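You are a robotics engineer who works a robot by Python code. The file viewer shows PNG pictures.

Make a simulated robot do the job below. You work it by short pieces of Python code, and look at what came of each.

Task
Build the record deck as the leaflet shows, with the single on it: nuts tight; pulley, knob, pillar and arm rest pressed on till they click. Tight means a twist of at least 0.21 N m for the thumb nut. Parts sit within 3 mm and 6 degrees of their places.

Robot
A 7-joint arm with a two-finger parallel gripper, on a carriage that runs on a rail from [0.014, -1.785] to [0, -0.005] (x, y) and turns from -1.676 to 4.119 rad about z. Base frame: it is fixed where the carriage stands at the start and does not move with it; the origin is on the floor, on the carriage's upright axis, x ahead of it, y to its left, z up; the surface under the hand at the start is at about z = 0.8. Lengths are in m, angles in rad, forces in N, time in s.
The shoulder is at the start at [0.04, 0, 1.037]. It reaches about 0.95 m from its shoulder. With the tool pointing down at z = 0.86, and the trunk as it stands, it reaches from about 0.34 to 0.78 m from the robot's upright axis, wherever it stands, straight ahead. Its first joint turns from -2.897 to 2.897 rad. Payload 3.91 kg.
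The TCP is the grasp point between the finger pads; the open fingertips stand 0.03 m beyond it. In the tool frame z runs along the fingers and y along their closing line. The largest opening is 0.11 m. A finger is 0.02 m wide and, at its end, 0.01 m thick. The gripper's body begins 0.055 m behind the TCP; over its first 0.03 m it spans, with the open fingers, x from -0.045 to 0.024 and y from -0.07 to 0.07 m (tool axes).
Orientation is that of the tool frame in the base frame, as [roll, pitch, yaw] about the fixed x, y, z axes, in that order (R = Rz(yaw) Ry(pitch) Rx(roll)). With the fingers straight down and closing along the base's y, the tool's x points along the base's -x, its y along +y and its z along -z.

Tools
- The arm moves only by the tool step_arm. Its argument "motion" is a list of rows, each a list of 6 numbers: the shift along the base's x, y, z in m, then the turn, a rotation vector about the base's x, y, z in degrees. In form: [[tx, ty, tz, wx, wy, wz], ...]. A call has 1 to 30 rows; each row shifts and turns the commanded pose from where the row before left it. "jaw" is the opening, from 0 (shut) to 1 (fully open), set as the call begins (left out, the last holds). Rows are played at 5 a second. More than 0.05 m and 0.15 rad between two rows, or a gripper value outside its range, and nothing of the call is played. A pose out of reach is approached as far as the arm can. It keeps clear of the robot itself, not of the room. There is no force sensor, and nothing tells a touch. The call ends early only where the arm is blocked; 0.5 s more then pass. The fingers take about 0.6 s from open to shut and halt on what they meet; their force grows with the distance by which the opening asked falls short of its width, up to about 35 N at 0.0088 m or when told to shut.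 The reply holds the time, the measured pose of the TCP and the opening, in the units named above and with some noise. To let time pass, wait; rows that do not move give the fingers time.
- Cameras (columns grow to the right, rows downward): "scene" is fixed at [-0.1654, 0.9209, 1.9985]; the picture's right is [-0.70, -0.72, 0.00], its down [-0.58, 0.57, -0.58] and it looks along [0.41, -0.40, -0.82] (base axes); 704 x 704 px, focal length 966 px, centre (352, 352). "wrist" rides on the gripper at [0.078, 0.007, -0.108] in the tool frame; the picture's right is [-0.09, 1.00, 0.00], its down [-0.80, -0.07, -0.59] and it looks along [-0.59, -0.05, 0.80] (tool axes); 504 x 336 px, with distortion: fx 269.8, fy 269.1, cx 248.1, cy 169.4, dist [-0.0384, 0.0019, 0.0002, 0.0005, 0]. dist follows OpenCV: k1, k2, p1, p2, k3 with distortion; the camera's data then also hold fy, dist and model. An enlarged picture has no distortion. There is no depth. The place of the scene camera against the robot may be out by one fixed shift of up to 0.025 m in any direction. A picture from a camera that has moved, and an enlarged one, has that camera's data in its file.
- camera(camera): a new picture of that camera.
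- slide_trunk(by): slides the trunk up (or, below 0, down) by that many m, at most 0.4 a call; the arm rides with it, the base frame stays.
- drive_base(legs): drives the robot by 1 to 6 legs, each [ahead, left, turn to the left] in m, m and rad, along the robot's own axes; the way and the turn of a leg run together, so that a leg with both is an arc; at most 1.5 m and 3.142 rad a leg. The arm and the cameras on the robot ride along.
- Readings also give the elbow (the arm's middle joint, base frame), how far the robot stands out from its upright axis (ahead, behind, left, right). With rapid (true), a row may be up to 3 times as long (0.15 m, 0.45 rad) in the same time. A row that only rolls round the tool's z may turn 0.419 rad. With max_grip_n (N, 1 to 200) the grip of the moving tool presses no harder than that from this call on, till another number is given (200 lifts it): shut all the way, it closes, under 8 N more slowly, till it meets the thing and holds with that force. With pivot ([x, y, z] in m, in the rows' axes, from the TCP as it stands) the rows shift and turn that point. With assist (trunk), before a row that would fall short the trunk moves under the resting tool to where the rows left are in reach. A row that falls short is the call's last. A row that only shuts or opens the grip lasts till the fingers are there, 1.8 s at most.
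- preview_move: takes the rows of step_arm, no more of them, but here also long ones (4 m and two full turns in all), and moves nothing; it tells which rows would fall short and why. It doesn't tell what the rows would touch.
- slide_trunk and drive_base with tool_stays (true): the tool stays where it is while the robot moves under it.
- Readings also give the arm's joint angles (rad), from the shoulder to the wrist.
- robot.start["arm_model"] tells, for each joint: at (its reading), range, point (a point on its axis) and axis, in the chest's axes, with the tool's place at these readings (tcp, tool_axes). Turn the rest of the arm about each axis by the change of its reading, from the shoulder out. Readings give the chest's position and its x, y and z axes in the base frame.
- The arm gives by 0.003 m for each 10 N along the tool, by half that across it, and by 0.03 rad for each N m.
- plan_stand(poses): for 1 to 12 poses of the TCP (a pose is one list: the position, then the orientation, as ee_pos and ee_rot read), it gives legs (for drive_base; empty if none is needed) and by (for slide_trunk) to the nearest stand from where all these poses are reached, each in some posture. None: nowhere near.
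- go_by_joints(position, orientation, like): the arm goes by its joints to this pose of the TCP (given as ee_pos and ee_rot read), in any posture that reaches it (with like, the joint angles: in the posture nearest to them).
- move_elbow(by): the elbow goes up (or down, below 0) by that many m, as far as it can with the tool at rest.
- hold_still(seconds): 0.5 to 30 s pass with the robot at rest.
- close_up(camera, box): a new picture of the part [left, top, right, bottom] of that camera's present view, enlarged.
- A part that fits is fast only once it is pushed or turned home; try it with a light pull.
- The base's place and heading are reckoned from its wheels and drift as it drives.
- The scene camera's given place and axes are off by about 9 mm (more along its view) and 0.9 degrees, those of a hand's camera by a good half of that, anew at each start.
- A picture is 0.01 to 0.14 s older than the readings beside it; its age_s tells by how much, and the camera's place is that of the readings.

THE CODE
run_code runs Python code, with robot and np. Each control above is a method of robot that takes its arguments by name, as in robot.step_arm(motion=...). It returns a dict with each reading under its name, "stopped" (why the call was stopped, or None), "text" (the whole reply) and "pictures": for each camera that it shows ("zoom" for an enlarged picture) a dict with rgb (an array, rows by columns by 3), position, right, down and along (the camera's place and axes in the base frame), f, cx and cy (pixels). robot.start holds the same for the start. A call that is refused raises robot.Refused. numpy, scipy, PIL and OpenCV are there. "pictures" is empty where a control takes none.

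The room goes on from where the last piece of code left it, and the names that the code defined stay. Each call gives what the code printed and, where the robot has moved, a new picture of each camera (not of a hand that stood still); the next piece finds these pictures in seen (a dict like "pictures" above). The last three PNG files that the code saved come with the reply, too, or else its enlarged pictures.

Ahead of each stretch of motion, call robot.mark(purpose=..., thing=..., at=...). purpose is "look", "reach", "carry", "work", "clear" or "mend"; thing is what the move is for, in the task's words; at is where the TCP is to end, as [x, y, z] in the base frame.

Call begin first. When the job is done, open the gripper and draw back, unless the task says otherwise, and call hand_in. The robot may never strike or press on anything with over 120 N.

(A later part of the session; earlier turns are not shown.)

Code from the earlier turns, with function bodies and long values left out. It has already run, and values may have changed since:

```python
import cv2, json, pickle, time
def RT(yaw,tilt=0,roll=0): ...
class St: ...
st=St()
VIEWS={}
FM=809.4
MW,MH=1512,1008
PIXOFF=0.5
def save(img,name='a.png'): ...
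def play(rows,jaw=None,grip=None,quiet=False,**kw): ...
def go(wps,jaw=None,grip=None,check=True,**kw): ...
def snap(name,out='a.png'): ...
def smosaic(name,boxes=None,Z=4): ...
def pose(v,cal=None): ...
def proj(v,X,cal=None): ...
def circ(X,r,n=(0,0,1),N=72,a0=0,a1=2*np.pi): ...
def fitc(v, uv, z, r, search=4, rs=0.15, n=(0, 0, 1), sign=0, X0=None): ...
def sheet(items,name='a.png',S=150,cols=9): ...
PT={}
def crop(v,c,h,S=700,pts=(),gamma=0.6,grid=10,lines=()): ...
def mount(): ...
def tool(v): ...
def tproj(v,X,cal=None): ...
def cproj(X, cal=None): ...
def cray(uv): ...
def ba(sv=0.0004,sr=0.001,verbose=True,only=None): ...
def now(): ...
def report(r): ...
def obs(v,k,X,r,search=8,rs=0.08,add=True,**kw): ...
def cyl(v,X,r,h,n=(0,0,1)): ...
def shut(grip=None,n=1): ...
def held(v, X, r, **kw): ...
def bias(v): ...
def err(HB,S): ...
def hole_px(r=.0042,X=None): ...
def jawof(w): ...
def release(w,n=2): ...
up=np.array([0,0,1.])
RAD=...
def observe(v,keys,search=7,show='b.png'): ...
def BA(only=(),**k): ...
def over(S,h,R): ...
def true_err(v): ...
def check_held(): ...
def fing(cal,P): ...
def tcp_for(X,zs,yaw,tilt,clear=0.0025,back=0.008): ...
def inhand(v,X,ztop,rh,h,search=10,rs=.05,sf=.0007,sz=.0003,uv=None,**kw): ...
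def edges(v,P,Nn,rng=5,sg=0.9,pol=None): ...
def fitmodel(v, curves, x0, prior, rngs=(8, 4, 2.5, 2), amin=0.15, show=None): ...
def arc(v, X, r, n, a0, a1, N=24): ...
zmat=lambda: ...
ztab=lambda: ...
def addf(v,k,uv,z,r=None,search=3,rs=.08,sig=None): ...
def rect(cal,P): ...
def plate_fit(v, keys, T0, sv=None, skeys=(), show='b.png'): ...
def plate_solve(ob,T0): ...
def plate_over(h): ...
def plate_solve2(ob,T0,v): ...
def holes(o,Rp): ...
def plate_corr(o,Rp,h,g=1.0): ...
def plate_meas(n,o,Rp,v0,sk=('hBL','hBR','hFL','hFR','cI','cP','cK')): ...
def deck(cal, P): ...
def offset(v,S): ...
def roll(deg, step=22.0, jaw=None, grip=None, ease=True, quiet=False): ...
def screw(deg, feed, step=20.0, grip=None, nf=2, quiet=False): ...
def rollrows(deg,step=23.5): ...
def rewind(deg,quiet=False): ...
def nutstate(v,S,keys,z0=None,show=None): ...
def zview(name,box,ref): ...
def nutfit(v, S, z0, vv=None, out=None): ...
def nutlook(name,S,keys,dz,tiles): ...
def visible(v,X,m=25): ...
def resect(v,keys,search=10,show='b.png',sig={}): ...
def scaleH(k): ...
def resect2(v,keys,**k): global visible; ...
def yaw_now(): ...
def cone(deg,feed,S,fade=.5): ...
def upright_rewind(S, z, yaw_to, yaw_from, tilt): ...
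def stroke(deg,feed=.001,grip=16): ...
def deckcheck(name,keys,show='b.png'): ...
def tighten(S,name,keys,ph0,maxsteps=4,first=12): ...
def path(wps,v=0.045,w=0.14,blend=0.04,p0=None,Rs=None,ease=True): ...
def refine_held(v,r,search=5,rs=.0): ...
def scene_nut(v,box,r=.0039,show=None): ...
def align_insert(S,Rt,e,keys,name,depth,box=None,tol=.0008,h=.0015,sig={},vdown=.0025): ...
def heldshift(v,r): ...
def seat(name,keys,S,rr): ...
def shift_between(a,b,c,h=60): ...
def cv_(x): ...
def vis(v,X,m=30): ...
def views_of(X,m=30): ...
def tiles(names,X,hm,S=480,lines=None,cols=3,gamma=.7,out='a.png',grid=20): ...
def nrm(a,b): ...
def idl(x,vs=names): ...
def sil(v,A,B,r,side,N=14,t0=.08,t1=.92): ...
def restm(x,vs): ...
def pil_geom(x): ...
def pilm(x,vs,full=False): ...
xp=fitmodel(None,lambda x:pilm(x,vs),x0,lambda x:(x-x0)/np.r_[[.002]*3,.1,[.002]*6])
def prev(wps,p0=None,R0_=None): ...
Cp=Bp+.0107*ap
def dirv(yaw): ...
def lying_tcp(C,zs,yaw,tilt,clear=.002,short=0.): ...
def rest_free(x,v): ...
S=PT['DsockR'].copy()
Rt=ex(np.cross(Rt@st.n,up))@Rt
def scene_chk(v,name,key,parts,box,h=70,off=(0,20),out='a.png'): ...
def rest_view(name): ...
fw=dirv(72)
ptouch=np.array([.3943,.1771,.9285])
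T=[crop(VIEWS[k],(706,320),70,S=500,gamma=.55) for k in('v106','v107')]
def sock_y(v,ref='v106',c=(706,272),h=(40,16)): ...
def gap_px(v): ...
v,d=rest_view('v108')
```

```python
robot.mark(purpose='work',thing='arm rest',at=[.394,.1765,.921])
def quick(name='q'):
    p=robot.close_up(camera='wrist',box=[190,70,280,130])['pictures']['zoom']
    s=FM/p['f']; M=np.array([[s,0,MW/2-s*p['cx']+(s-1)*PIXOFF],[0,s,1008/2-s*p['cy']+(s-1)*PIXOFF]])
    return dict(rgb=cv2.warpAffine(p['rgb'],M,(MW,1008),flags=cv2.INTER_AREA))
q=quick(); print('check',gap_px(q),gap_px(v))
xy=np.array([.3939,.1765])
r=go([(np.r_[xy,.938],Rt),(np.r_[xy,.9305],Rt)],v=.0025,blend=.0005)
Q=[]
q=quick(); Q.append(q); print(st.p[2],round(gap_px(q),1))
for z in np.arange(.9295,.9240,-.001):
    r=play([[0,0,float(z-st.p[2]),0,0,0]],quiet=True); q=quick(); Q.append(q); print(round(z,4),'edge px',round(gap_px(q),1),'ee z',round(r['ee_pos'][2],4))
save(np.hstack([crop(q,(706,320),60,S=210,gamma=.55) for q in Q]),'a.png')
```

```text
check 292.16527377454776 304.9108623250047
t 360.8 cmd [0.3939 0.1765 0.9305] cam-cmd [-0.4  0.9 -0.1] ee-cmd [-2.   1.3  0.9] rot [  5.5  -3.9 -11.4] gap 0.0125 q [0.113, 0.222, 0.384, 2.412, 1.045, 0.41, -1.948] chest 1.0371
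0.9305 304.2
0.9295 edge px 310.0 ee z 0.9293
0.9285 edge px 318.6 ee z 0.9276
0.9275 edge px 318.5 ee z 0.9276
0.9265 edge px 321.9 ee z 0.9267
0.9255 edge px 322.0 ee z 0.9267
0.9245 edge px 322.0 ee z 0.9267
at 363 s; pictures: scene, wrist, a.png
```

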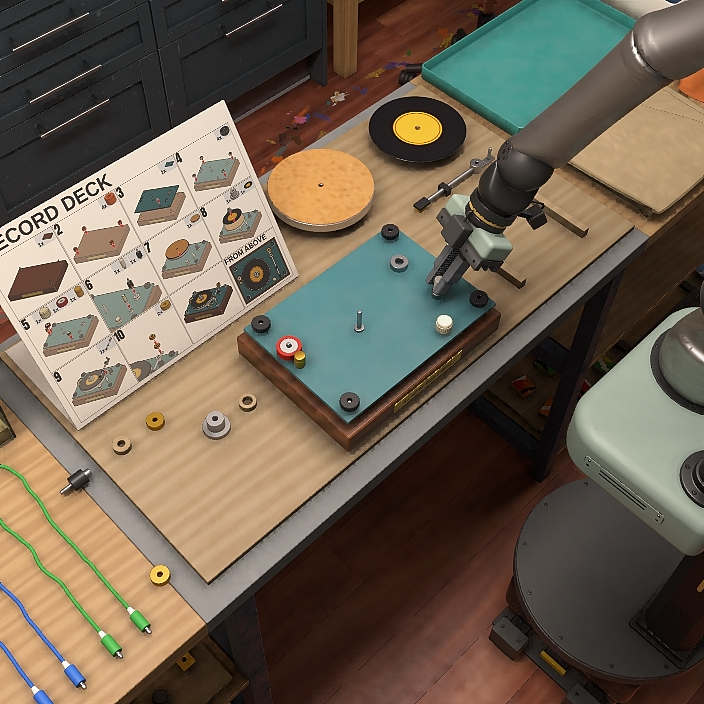

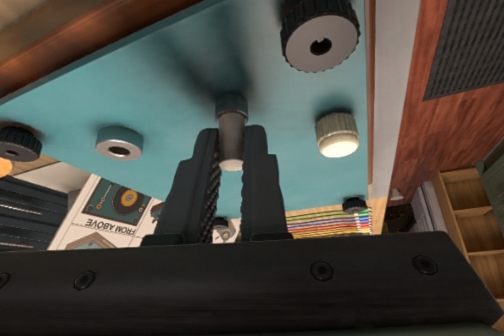

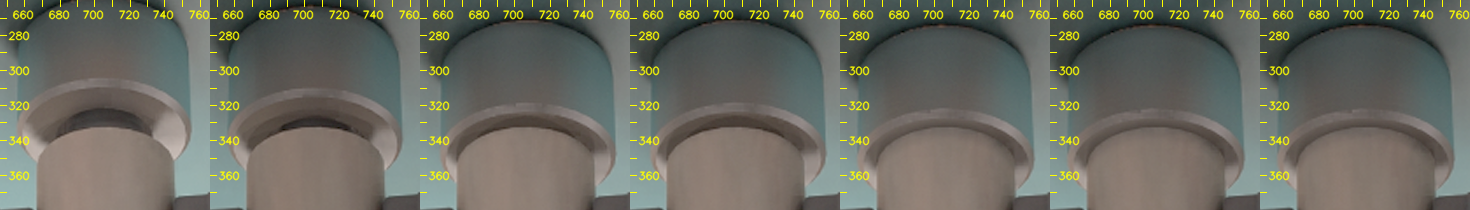

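```python
r=go([(np.r_[xy,.9185]+.0012*fw,Rt)],v=.0025)
q1=quick(); print(gap_px(q1))
r=go([(np.r_[xy,.9262],Rt)],v=.003)
q2=quick(); print(gap_px(q2))
r=play([[0,0,0,0,0,0]]*2,jaw=0.0,grip=2)
q3=quick(); print(gap_px(q3))
r=go([(np.r_[xy,.9325],Rt)],v=.0015)
v,d=rest_view('v109')
save(np.hstack([crop(q,(706,320),60,S=360,gamma=.55) for q in (q1,q2,q3,v)]),'b.png')
```

```text
t 364.2 cmd [0.3943 0.1776 0.9185] cam-cmd [-2.4 -0.7  8.2] ee-cmd [-2.6 -0.6  8.2] rot [13.4 -3.1 -7.4] gap 0.0124 q [0.126, 0.243, 0.396, 2.41, 1.073, 0.403, -1.986] chest 1.0364
322.39267475291507
t 365.3 cmd [0.3939 0.1765 0.9262] cam-cmd [-1.3  1.9  0.3] ee-cmd [-2.1  0.7  0.5] rot [  9.4  -0.7 -10.4] gap 0.0124 q [0.119, 0.237, 0.391, 2.41, 1.059, 0.405, -1.967] chest 1.0375
321.99658458546594
t 366.1 cmd [0.3939 0.1765 0.9262] cam-cmd [-1.5  1.3 -0. ] ee-cmd [-2.1  0.7  0.2] rot [ 3.7 -0.8 -9.1] gap 0.0132 q [0.115, 0.237, 0.389, 2.41, 1.051, 0.401, -1.958] chest 1.0377
324.0565154257875
t 367.6 cmd [0.3939 0.1765 0.9325] cam-cmd [-0.5  1.4 -0.4] ee-cmd [-1.8  0.8 -2.5] rot [ 1.7  1.9 -8.6] gap 0.0138 q [0.106, 0.223, 0.38, 2.407, 1.021, 0.414, -1.923] chest 1.0378
resect ['DsockP', 'KN', 'NFL', 'NFR'] [-0.46  0.29 -0.53 -1.46  0.5   0.37] res [-0.2 -5.6 -0.2  0.   5.1 -1.1  0.1  0.4]
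part - target mm [-0.05 -0.04 -3.91]
true-cmd mm [-1.08  1.57 -1.1 ]
at 368 s; pictures: scene, wrist, a.png, b.png
```

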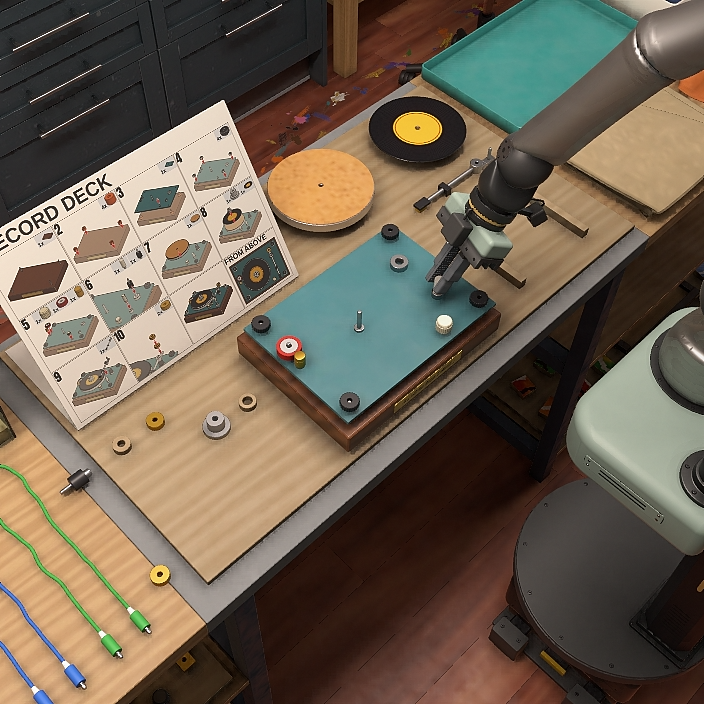

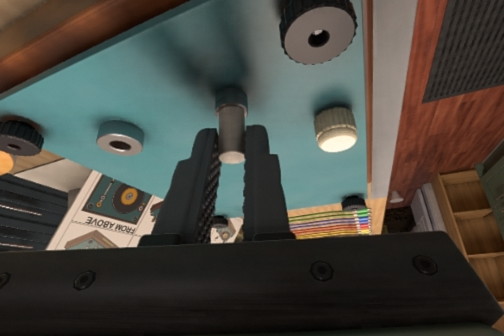

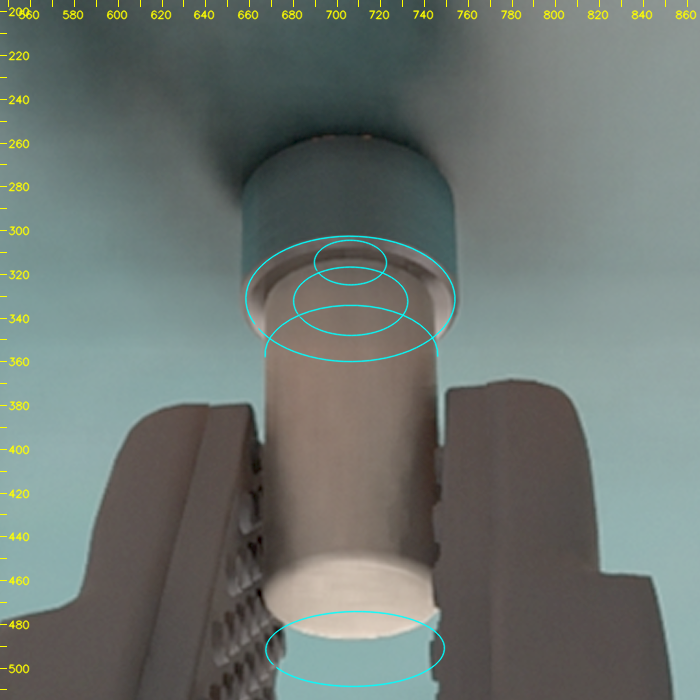

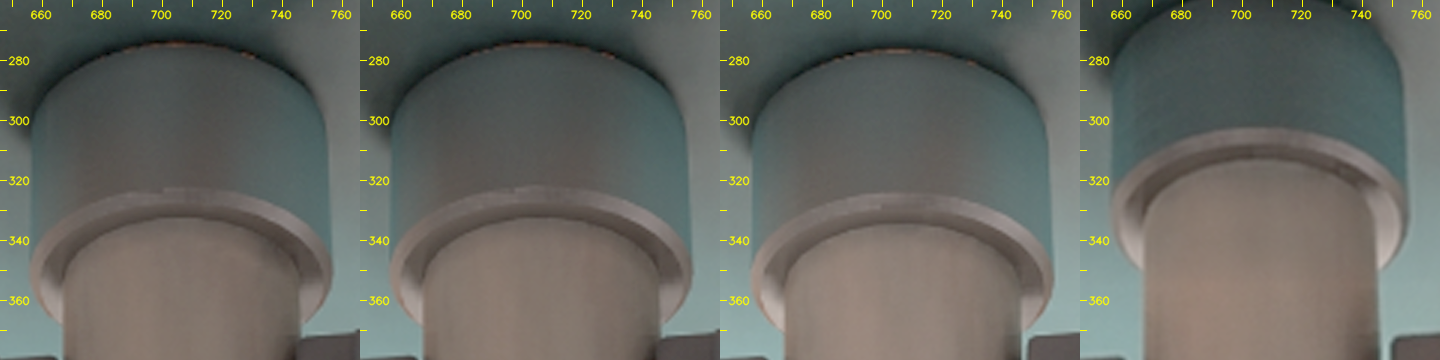

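```python
def edges2(q):
    b=q['rgb'].astype(np.float32)[:,698:714].mean((1,2)); d=np.gradient(np.convolve(b,[.25,.5,.25],'same'))
    from scipy.signal import find_peaks
    pk,_=find_peaks(d[240:345],height=2.0); pk=pk+240
    return [(round(float(i+.5*(d[i-1]-d[i+1])/(d[i-1]-2*d[i]+d[i+1])),1),round(float(d[i]),1)) for i in pk]
print('home',edges2(q2)); print('now',edges2(quick()))
Q=[]
for i in range(4):
    r=play([[0,0,.001,0,0,0]],jaw=0.0,grip=3,quiet=True); q=quick(); Q.append(q); print(round(st.p[2],4),edges2(q),'ee z',round(r['ee_pos'][2],4),r.get('gripper_gap',r.get('opening','')))
save(np.hstack([crop(q,(706,305),60,S=360,gamma=.55) for q in Q]),'a.png'); print(r['text'][:400])
```

```text
home [(274.4, 5.6), (277.8, 2.1), (321.8, 3.7), (332.9, 7.7), (337.7, 2.3)]
now [(256.5, 5.8), (259.7, 2.1), (302.8, 4.3), (313.2, 6.6), (317.0, 2.9)]
0.9335 [(253.0, 5.3), (299.2, 3.4), (309.3, 6.6), (313.9, 2.4)] ee z 0.9322 
0.9345 [(249.6, 5.4), (295.8, 3.1), (305.6, 6.8), (310.0, 2.6)] ee z 0.9338 
0.9355 [(245.6, 5.6), (289.9, 3.4), (300.9, 8.2), (305.9, 2.5)] ee z 0.9353 
0.9365 [(245.5, 5.4), (289.7, 3.5), (300.9, 8.2), (305.6, 2.4)] ee z 0.9353 
time_s: 369.4
ee_pos: [0.3919, 0.176, 0.9353]
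ee_rot: [-3.138, 0.524, -1.892]
finger_gap: 0.0134
joint angles: [0.106, 0.211, 0.375, 2.407, 1.007, 0.424, -1.908]
elbow: [0.1539, 0.0042, 1.4023]
joints allow a turn about the tool's z of: [5.061, -3.142]
trunk travel left (down, up): [-0.482, 0.108]
robot x, y, heading: [0.0023, 0.0002, 0.0]
stands out: [0.443, 0.209, 0.255, 1.995]
chest position: [
at 369 s; pictures: scene, wrist, a.png
```

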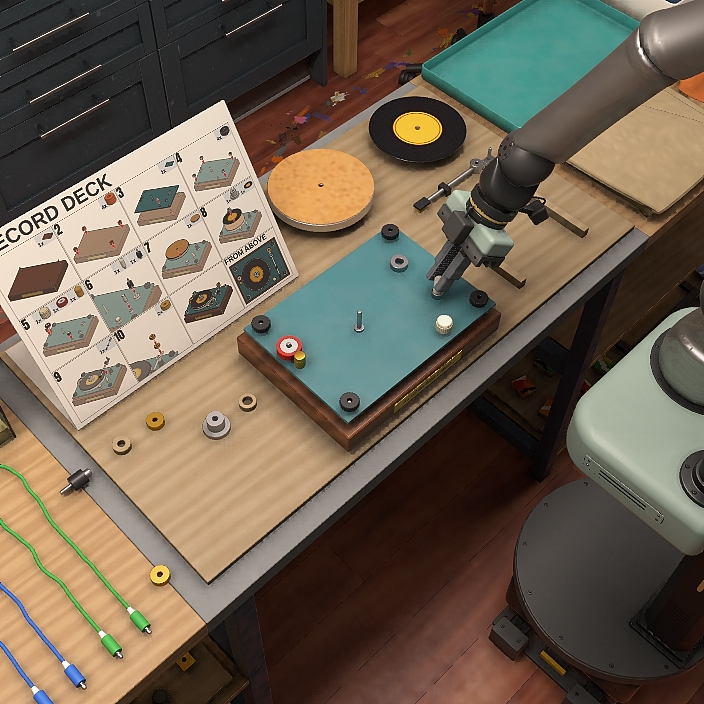

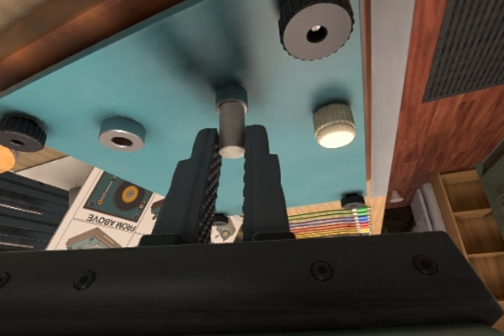

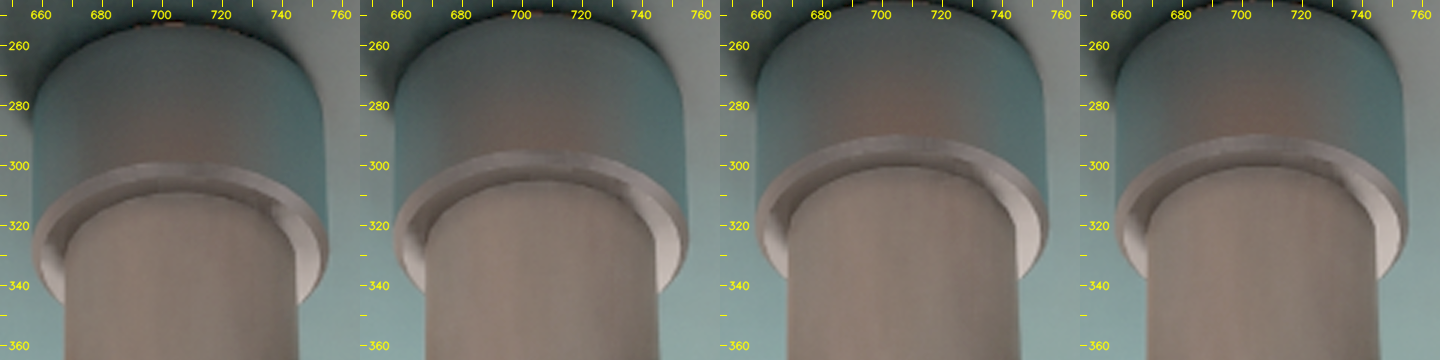

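```python
PT['RE']=np.r_[PT['DsockR'][:2],.9186]; RAD['RE']=.0068
v=snap('v110',None); s=smosaic('s110',[(410,140)])
def boxlines(c,R,lo,hi):
    import itertools
    V=np.array(list(itertools.product(*zip(lo,hi))))@R.T+c
    return [V[[i,j]] for i in range(8) for j in range(i+1,8) if bin(i^j).count('1')==1]
T=[]
for sv,wv in(('s90','v90'),('s110','v110')):
    s=VIEWS[sv]; w=VIEWS[wv]; o,Rc=pose(w); p,R=tool(w)
    ls=[proj(s,l) for l in boxlines(o,Rc,(-.016,-.016,-.032),(.016,.016,0))]
    ls+=[proj(s,l) for l in boxlines(p,R,(-.045,-.055,-.10),(.024,.055,-.055))]
    T.append(crop(s,proj(s,.5*(o+p-.06*R[:,2])),260,S=760,lines=ls,gamma=.5,grid=50))
save(np.hstack(T),'a.png')
```

```text
at 369 s; pictures: a.png
```

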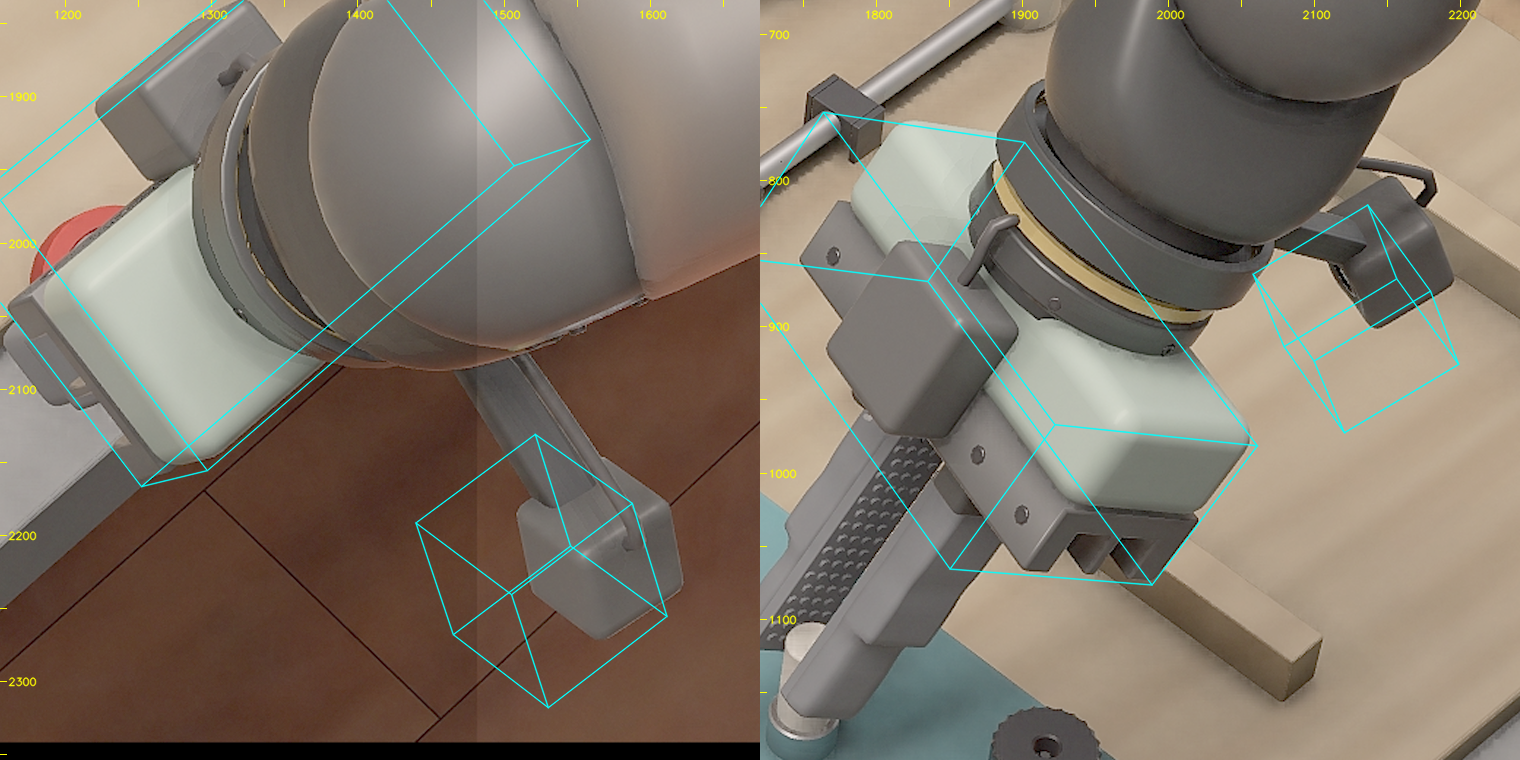

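```python
Pg,Rp=lying_tcp(Cp,ztab(),72,48,clear=.002)
Ph=Pg-.03*Rp[:,2]+.008*up
robot.mark(purpose='clear',thing='arm rest',at=list(st.p+.04*up))
play([[0,0,0,0,0,0]],jaw=jawof(.048),grip=200,quiet=True)
robot.mark(purpose='reach',thing='pillar',at=list(Pg))
r=go([(st.p+np.array([0,0,.055]),st.R,.025),(np.array([.44,.45,1.0]),RT(72,38)),(np.array([.505,.655,.94]),RT(72,46)),(Ph+.02*up-.008*Rp[:,2],Rp,.03),(Ph,Rp,.012)],blend=.04)
v=snap('v111'); it=resect(v,['ringR','cw1'])
```

```text
t 374.4 cmd [0.5339 0.7037 0.8572] cam-cmd [-3.   1.5  0.2] ee-cmd [-3.6  1.9 -0. ] rot [ 1.   3.4 -2.6] gap 0.0475 q [-0.855, 1.267, 0.127, 0.754, 0.504, 0.384, -0.808] chest 1.038
resect ['ringR'] [ 0.21  0.1   0.73  0.14 -0.15 -0.03] res [-0.   0.1]
at 374 s; pictures: scene, wrist, a.png, b.png
```

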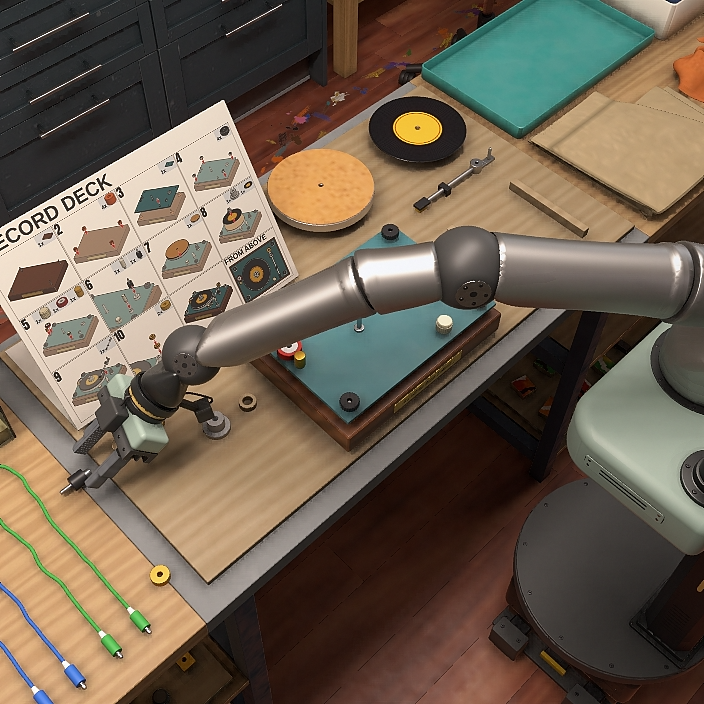

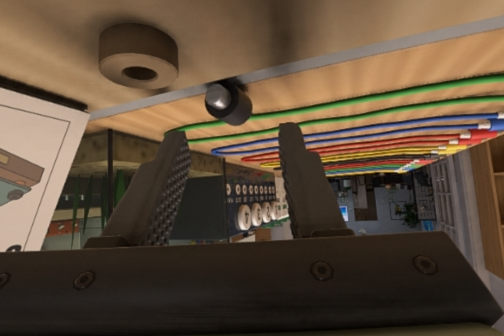

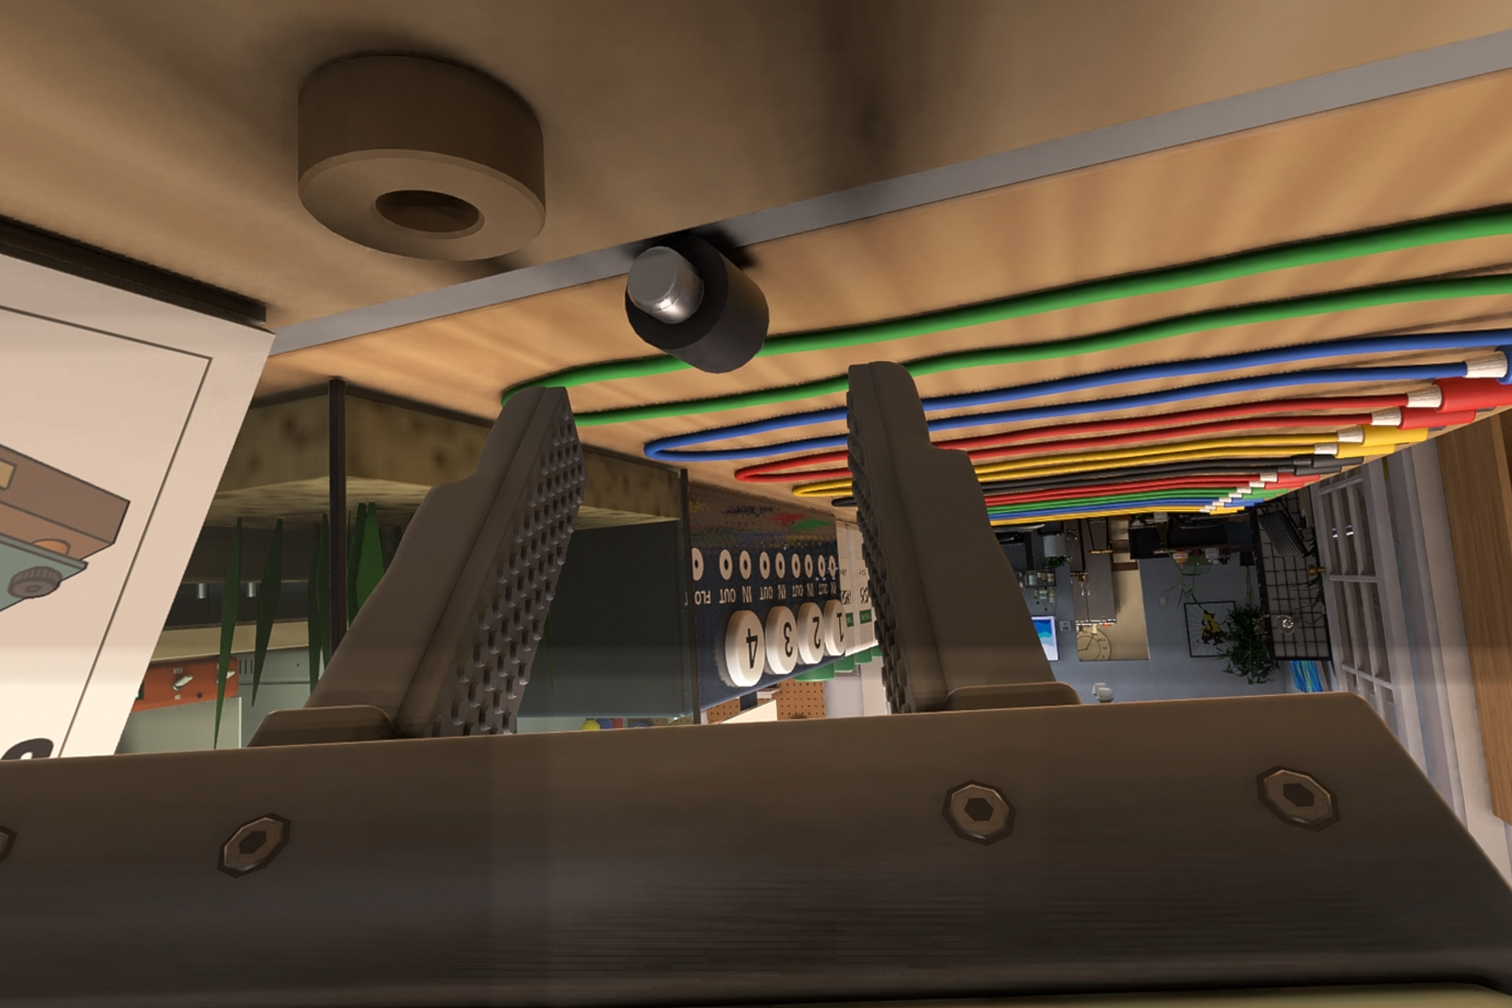

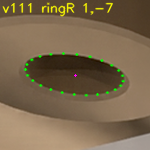

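```python
tiles(['v111'],Cp,.025,S=600,out='b.png',lines=lambda v:[c[1] for c in pilm(xp,[v['name']])])
p,R=tool(v); e=p-st.p; print('e',np.round(e*1e3,1))
r=go([(Pg-.7*e+.006*up-.004*dirv(72),Rp,.009),(Pg-.7*e+.0005*up,Rp,.004)],blend=.004)
v=snap('v112'); p,R=tool(v)
print('corner',p+R@np.array([.0095,0,st.ztip])-np.r_[Cp[:2],ztab()],'C in tool',np.round(R.T@(Cp-p)*1e3,1))
tiles(['v112'],Cp,.03,S=600,out='c.png',lines=lambda v:[c[1] for c in pilm(xp,[v['name']])])
```

```text
e [-2.8  1.6  1. ]
t 376.0 cmd [0.5427 0.7237 0.8289] cam-cmd [-1.   0.8 -0.1] ee-cmd [-0.7  1.2  1. ] rot [-1.5  2.3  0.2] gap 0.0475 q [-0.897, 1.466, 0.051, 0.415, 0.473, 0.513, -0.698] chest 1.038
corner [ 0.0009 -0.0003  0.0016] C in tool [ 2.5  1.  21.5]
at 376 s; pictures: scene, wrist, b.png, a.png, c.png
```

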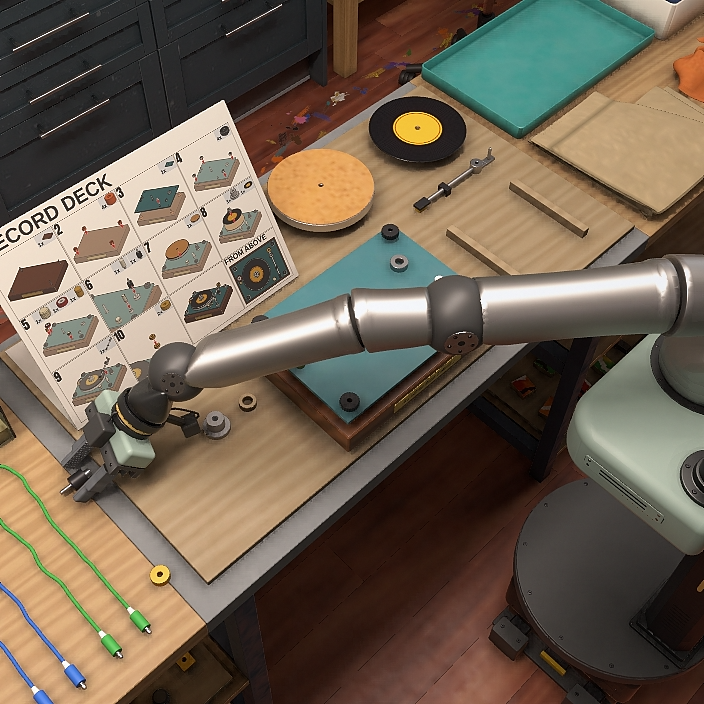

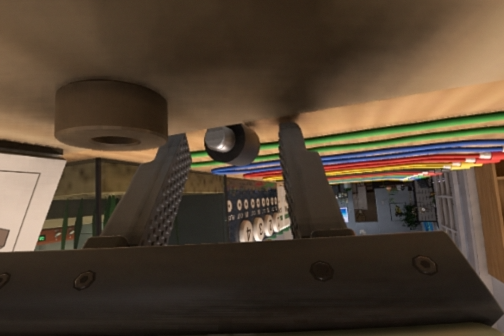

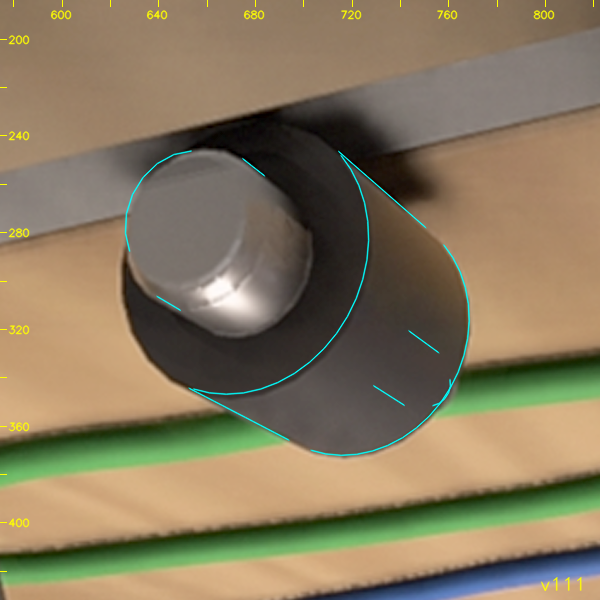

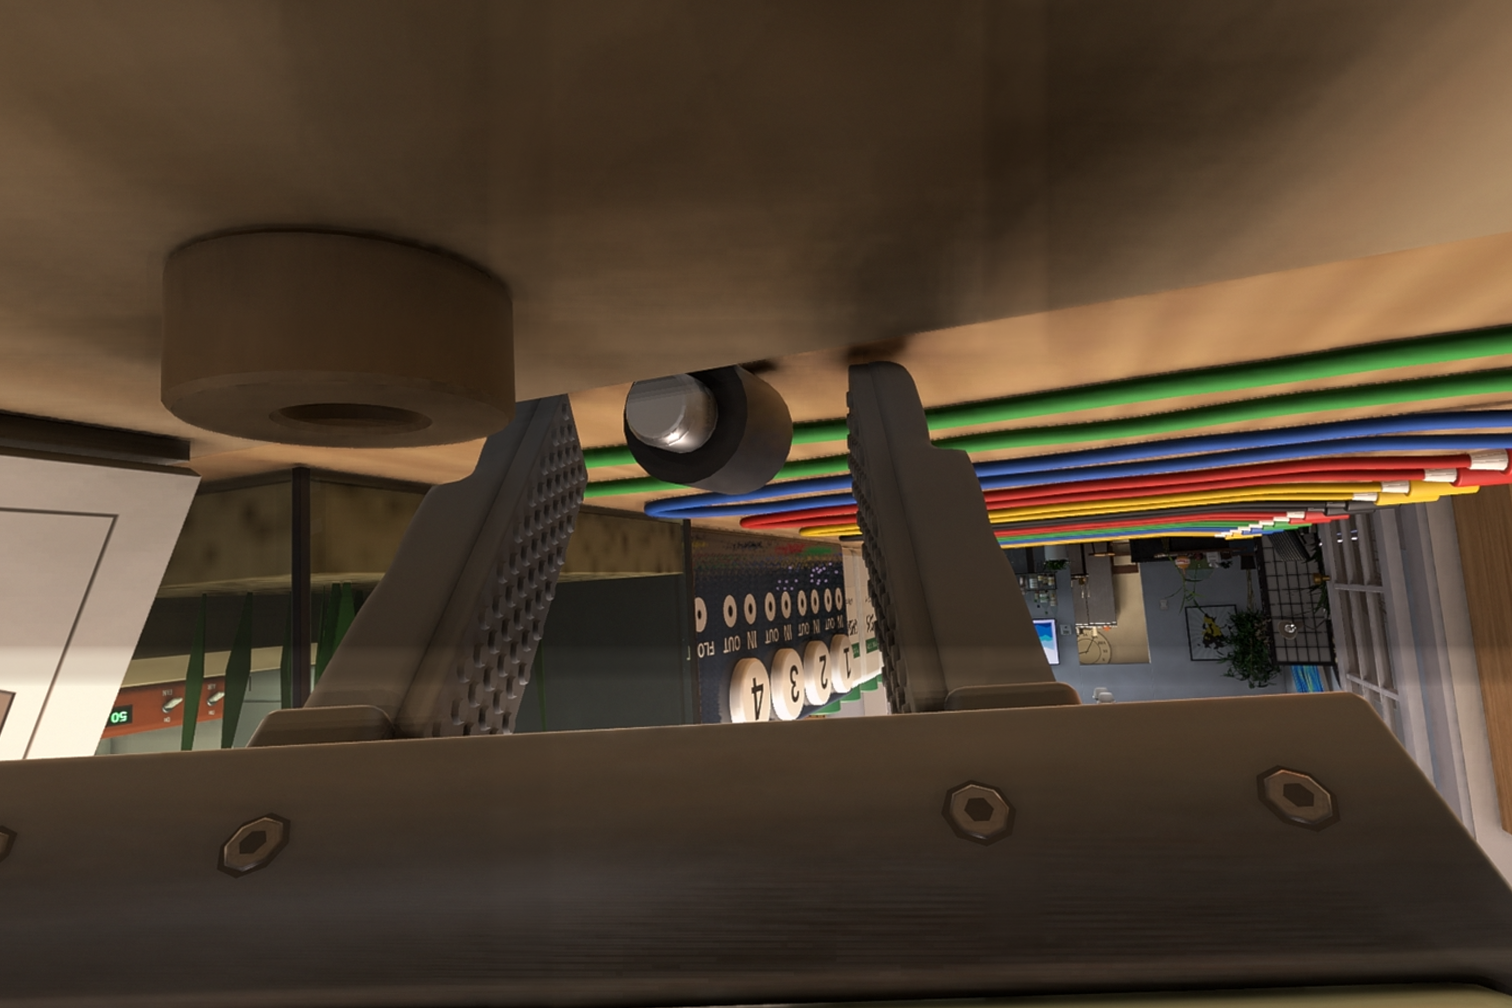

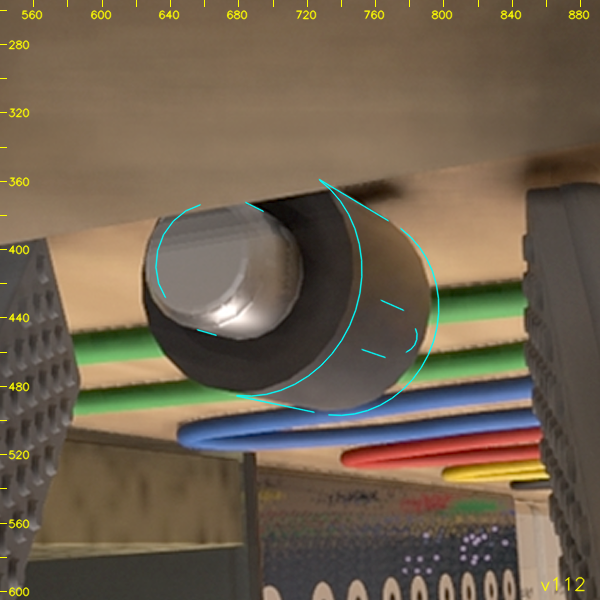

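```python
r=shut(12)
v=snap('v113')
s=smosaic('s113',[(0,400)])
save(crop(s,proj(s,Cp),130,S=700),'b.png')
```

```text
t 378.4 cmd [0.5427 0.7237 0.8289] cam-cmd [-1.1  1.   0. ] ee-cmd [-0.9  1.3  1.1] rot [-1.3  2.   0.5] gap 0.0209 q [-0.897, 1.464, 0.051, 0.417, 0.475, 0.513, -0.698] chest 1.038
at 378 s; pictures: scene, wrist, a.png, b.png
```

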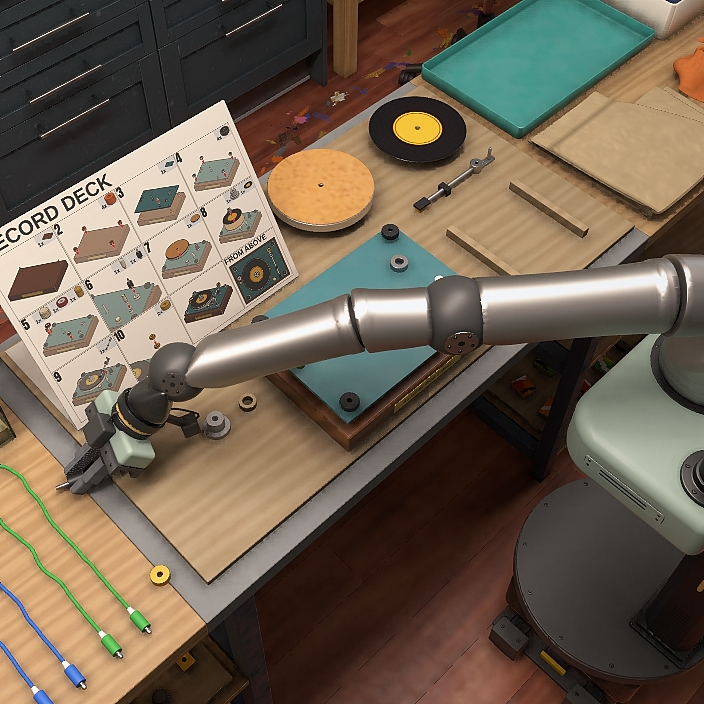

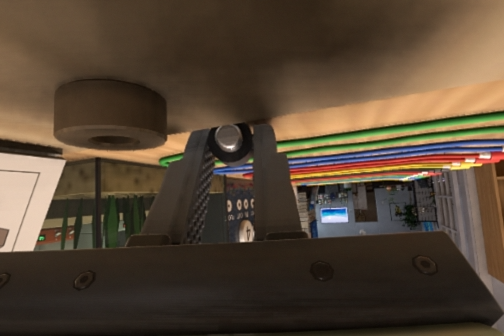

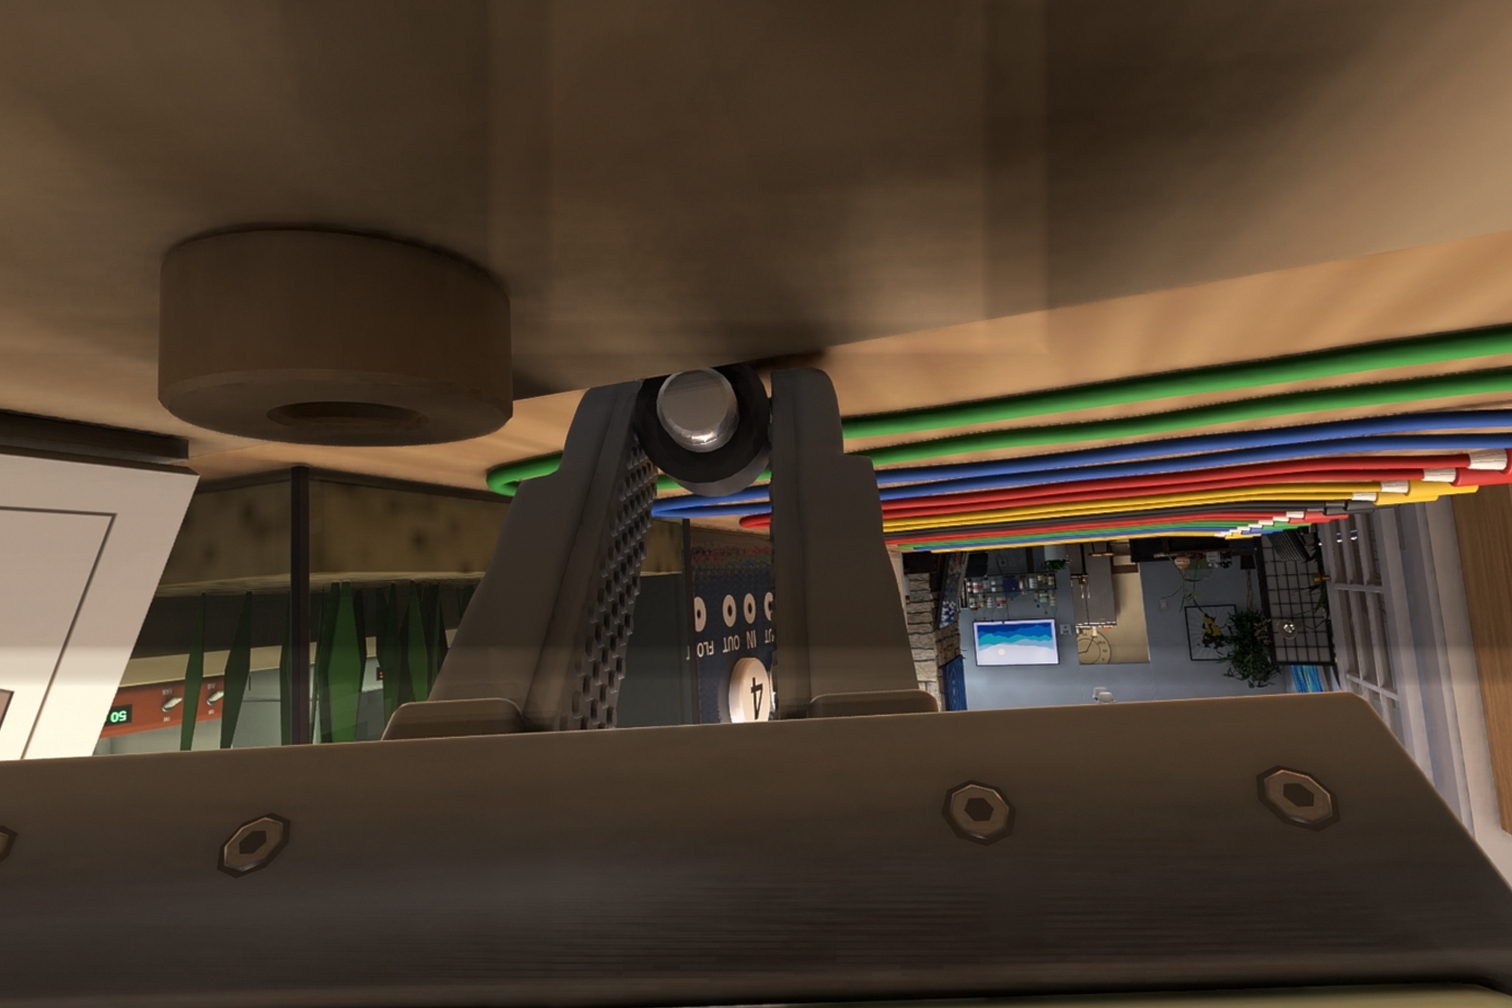

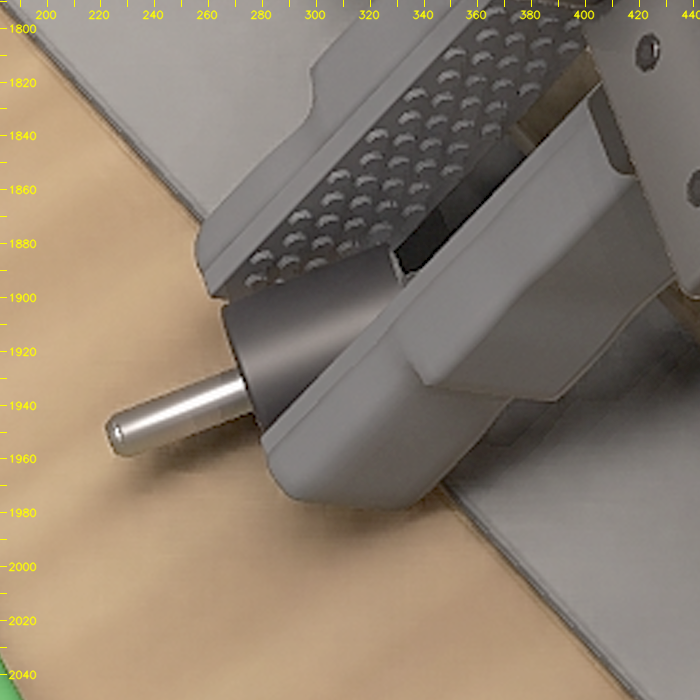

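```python
def pil5(x):
    a=np.array([np.cos(x[3])*np.cos(x[4]),np.sin(x[3])*np.cos(x[4]),np.sin(x[4])]); return x[:3],a
def pil_curves(x,v,s):
    B,a=pil5(x); out=[(v,arc(v,B-.009*a,.0049,a,0,355,30)),(v,arc(v,B,.011,a,-40,40,10))]
    out+=[(s,sil(s,B+.0214*a,B+.0398*a,.003,sg,8,.4,.85)) for sg in(-1,1)]+[(s,arc(s,B+.0214*a,.011,a,-60,-5,6))]
    return out
x0=np.r_[Cp-.0107*dirv(72),np.radians(72),0]
tiles(['v113','s113'],Cp,.035,S=600,out='b.png',lines=lambda w:[c[1] for c in pil_curves(x0,VIEWS['v113'],VIEWS['s113']) if c[0] is w])
p,R=tool(v); st.C=R.T@(Cp-p); st.C[1]=-.0004; print(st.C)
C2=np.array([.347,.552,zmat()+.011]); ps=-15
R1=RT(ps,48); P1=C2-R1@st.C
def pitchpose(t,clear,s_): 
    R=RT(ps,t); tip=np.r_[(C2+s_*dirv(ps))[:2],zmat()+clear+.0095*abs(np.sin(np.radians(t)))]
    return tip-st.ztip*R[:,2],R
P2,R2=lying_tcp(C2+.0068*dirv(ps),zmat(),ps,-45,clear=.002)
W=[(st.p+np.array([-.01,-.015,.05]),Rp),(np.array([.40,.63,.92]),RT(30,48)),(P1+.04*up,R1),(P1,R1),pitchpose(20,.008,.002),pitchpose(-15,.008,0),(P2,R2),(P2+.08*up,R2),(np.array([.40,.42,1.0]),RT(10,0))]
S=PT['DsockP'].copy()
for yw in(35,50,72):
    Rq=RT(yw,45); Pq=S+.0125*up-Rq@np.array([0,0,.021]); print(yw,prev(W+[(Pq+.06*up,Rq),(Pq,Rq)]))
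```

```text
[ 0.0027 -0.0004  0.0215]
35 every row is in reach
50 every row is in reach
72 every row is in reach
at 378 s; pictures: scene, wrist, b.png
```

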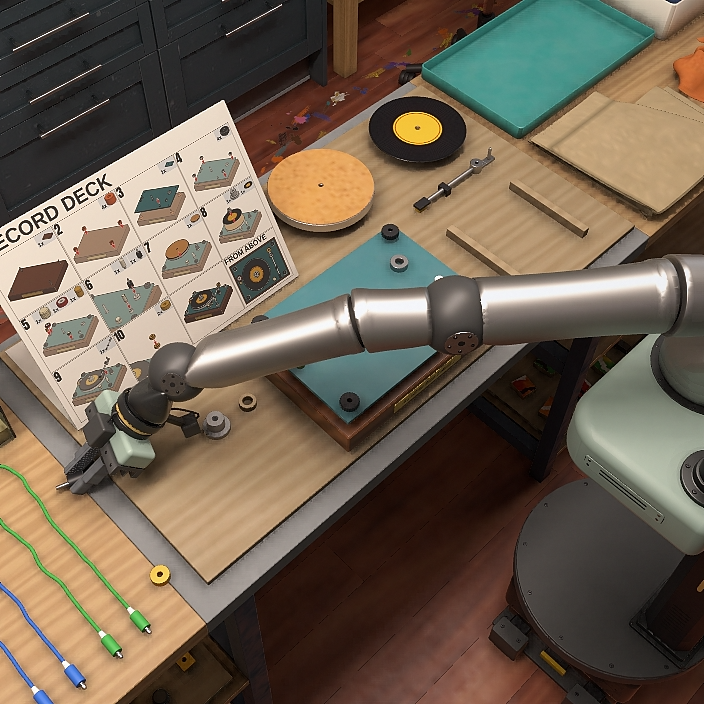

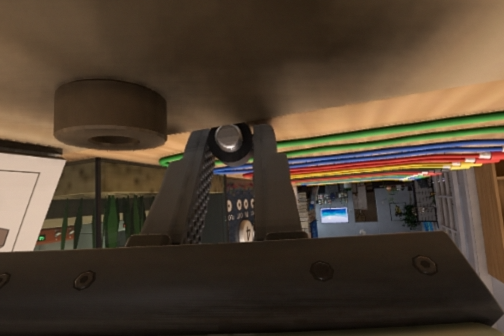

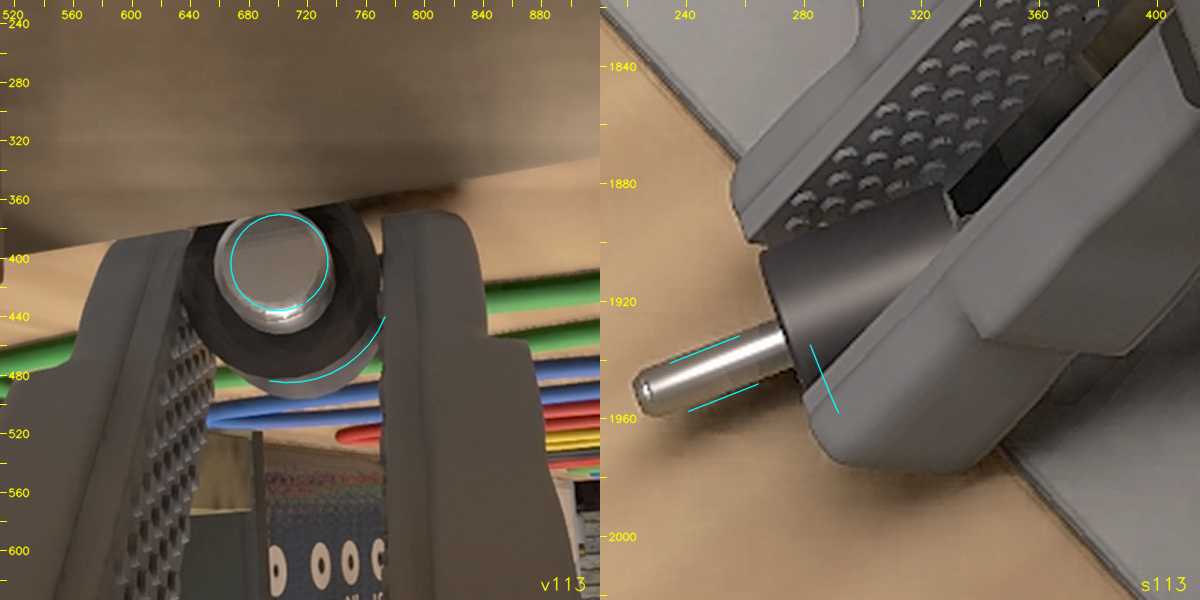

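```python
st.C=st.C+Rp.T@(.0012*dirv(72)); P1=C2-R1@st.C
robot.mark(purpose='carry',thing='pillar',at=list(P1))
r=go([(st.p+np.array([-.002,-.003,.05]),Rp,.02),(np.array([.41,.635,.905]),RT(28,48)),(P1+.035*up,R1,.03),(P1+.004*up,R1,.01)],blend=.03)
v=snap('v114'); it=resect(v,['clamp','ringP','cw1','ringR']); p,R=tool(v); print('C-C2',np.round((p+R@st.C-C2)*1e3,1))
```

```text
t 383.5 cmd [0.3322 0.5564 0.8447] cam-cmd [-1.7  0.9  1.1] ee-cmd [-1.7  0.9  1.1] rot [ 2.9 -4.7 -4.1] gap 0.0209 q [-1.791, 1.148, -0.771, 1.395, -0.202, 0.824, 1.794] chest 1.0376
resect ['cw1', 'ringR'] [ 0.12 -1.82  1.21  0.04 -0.66 -0.54] res [ 0.   0.1 -8.4  0.3]
C-C2 [-1.6 -1.   6.5]
at 384 s; pictures: scene, wrist, a.png, b.png
```

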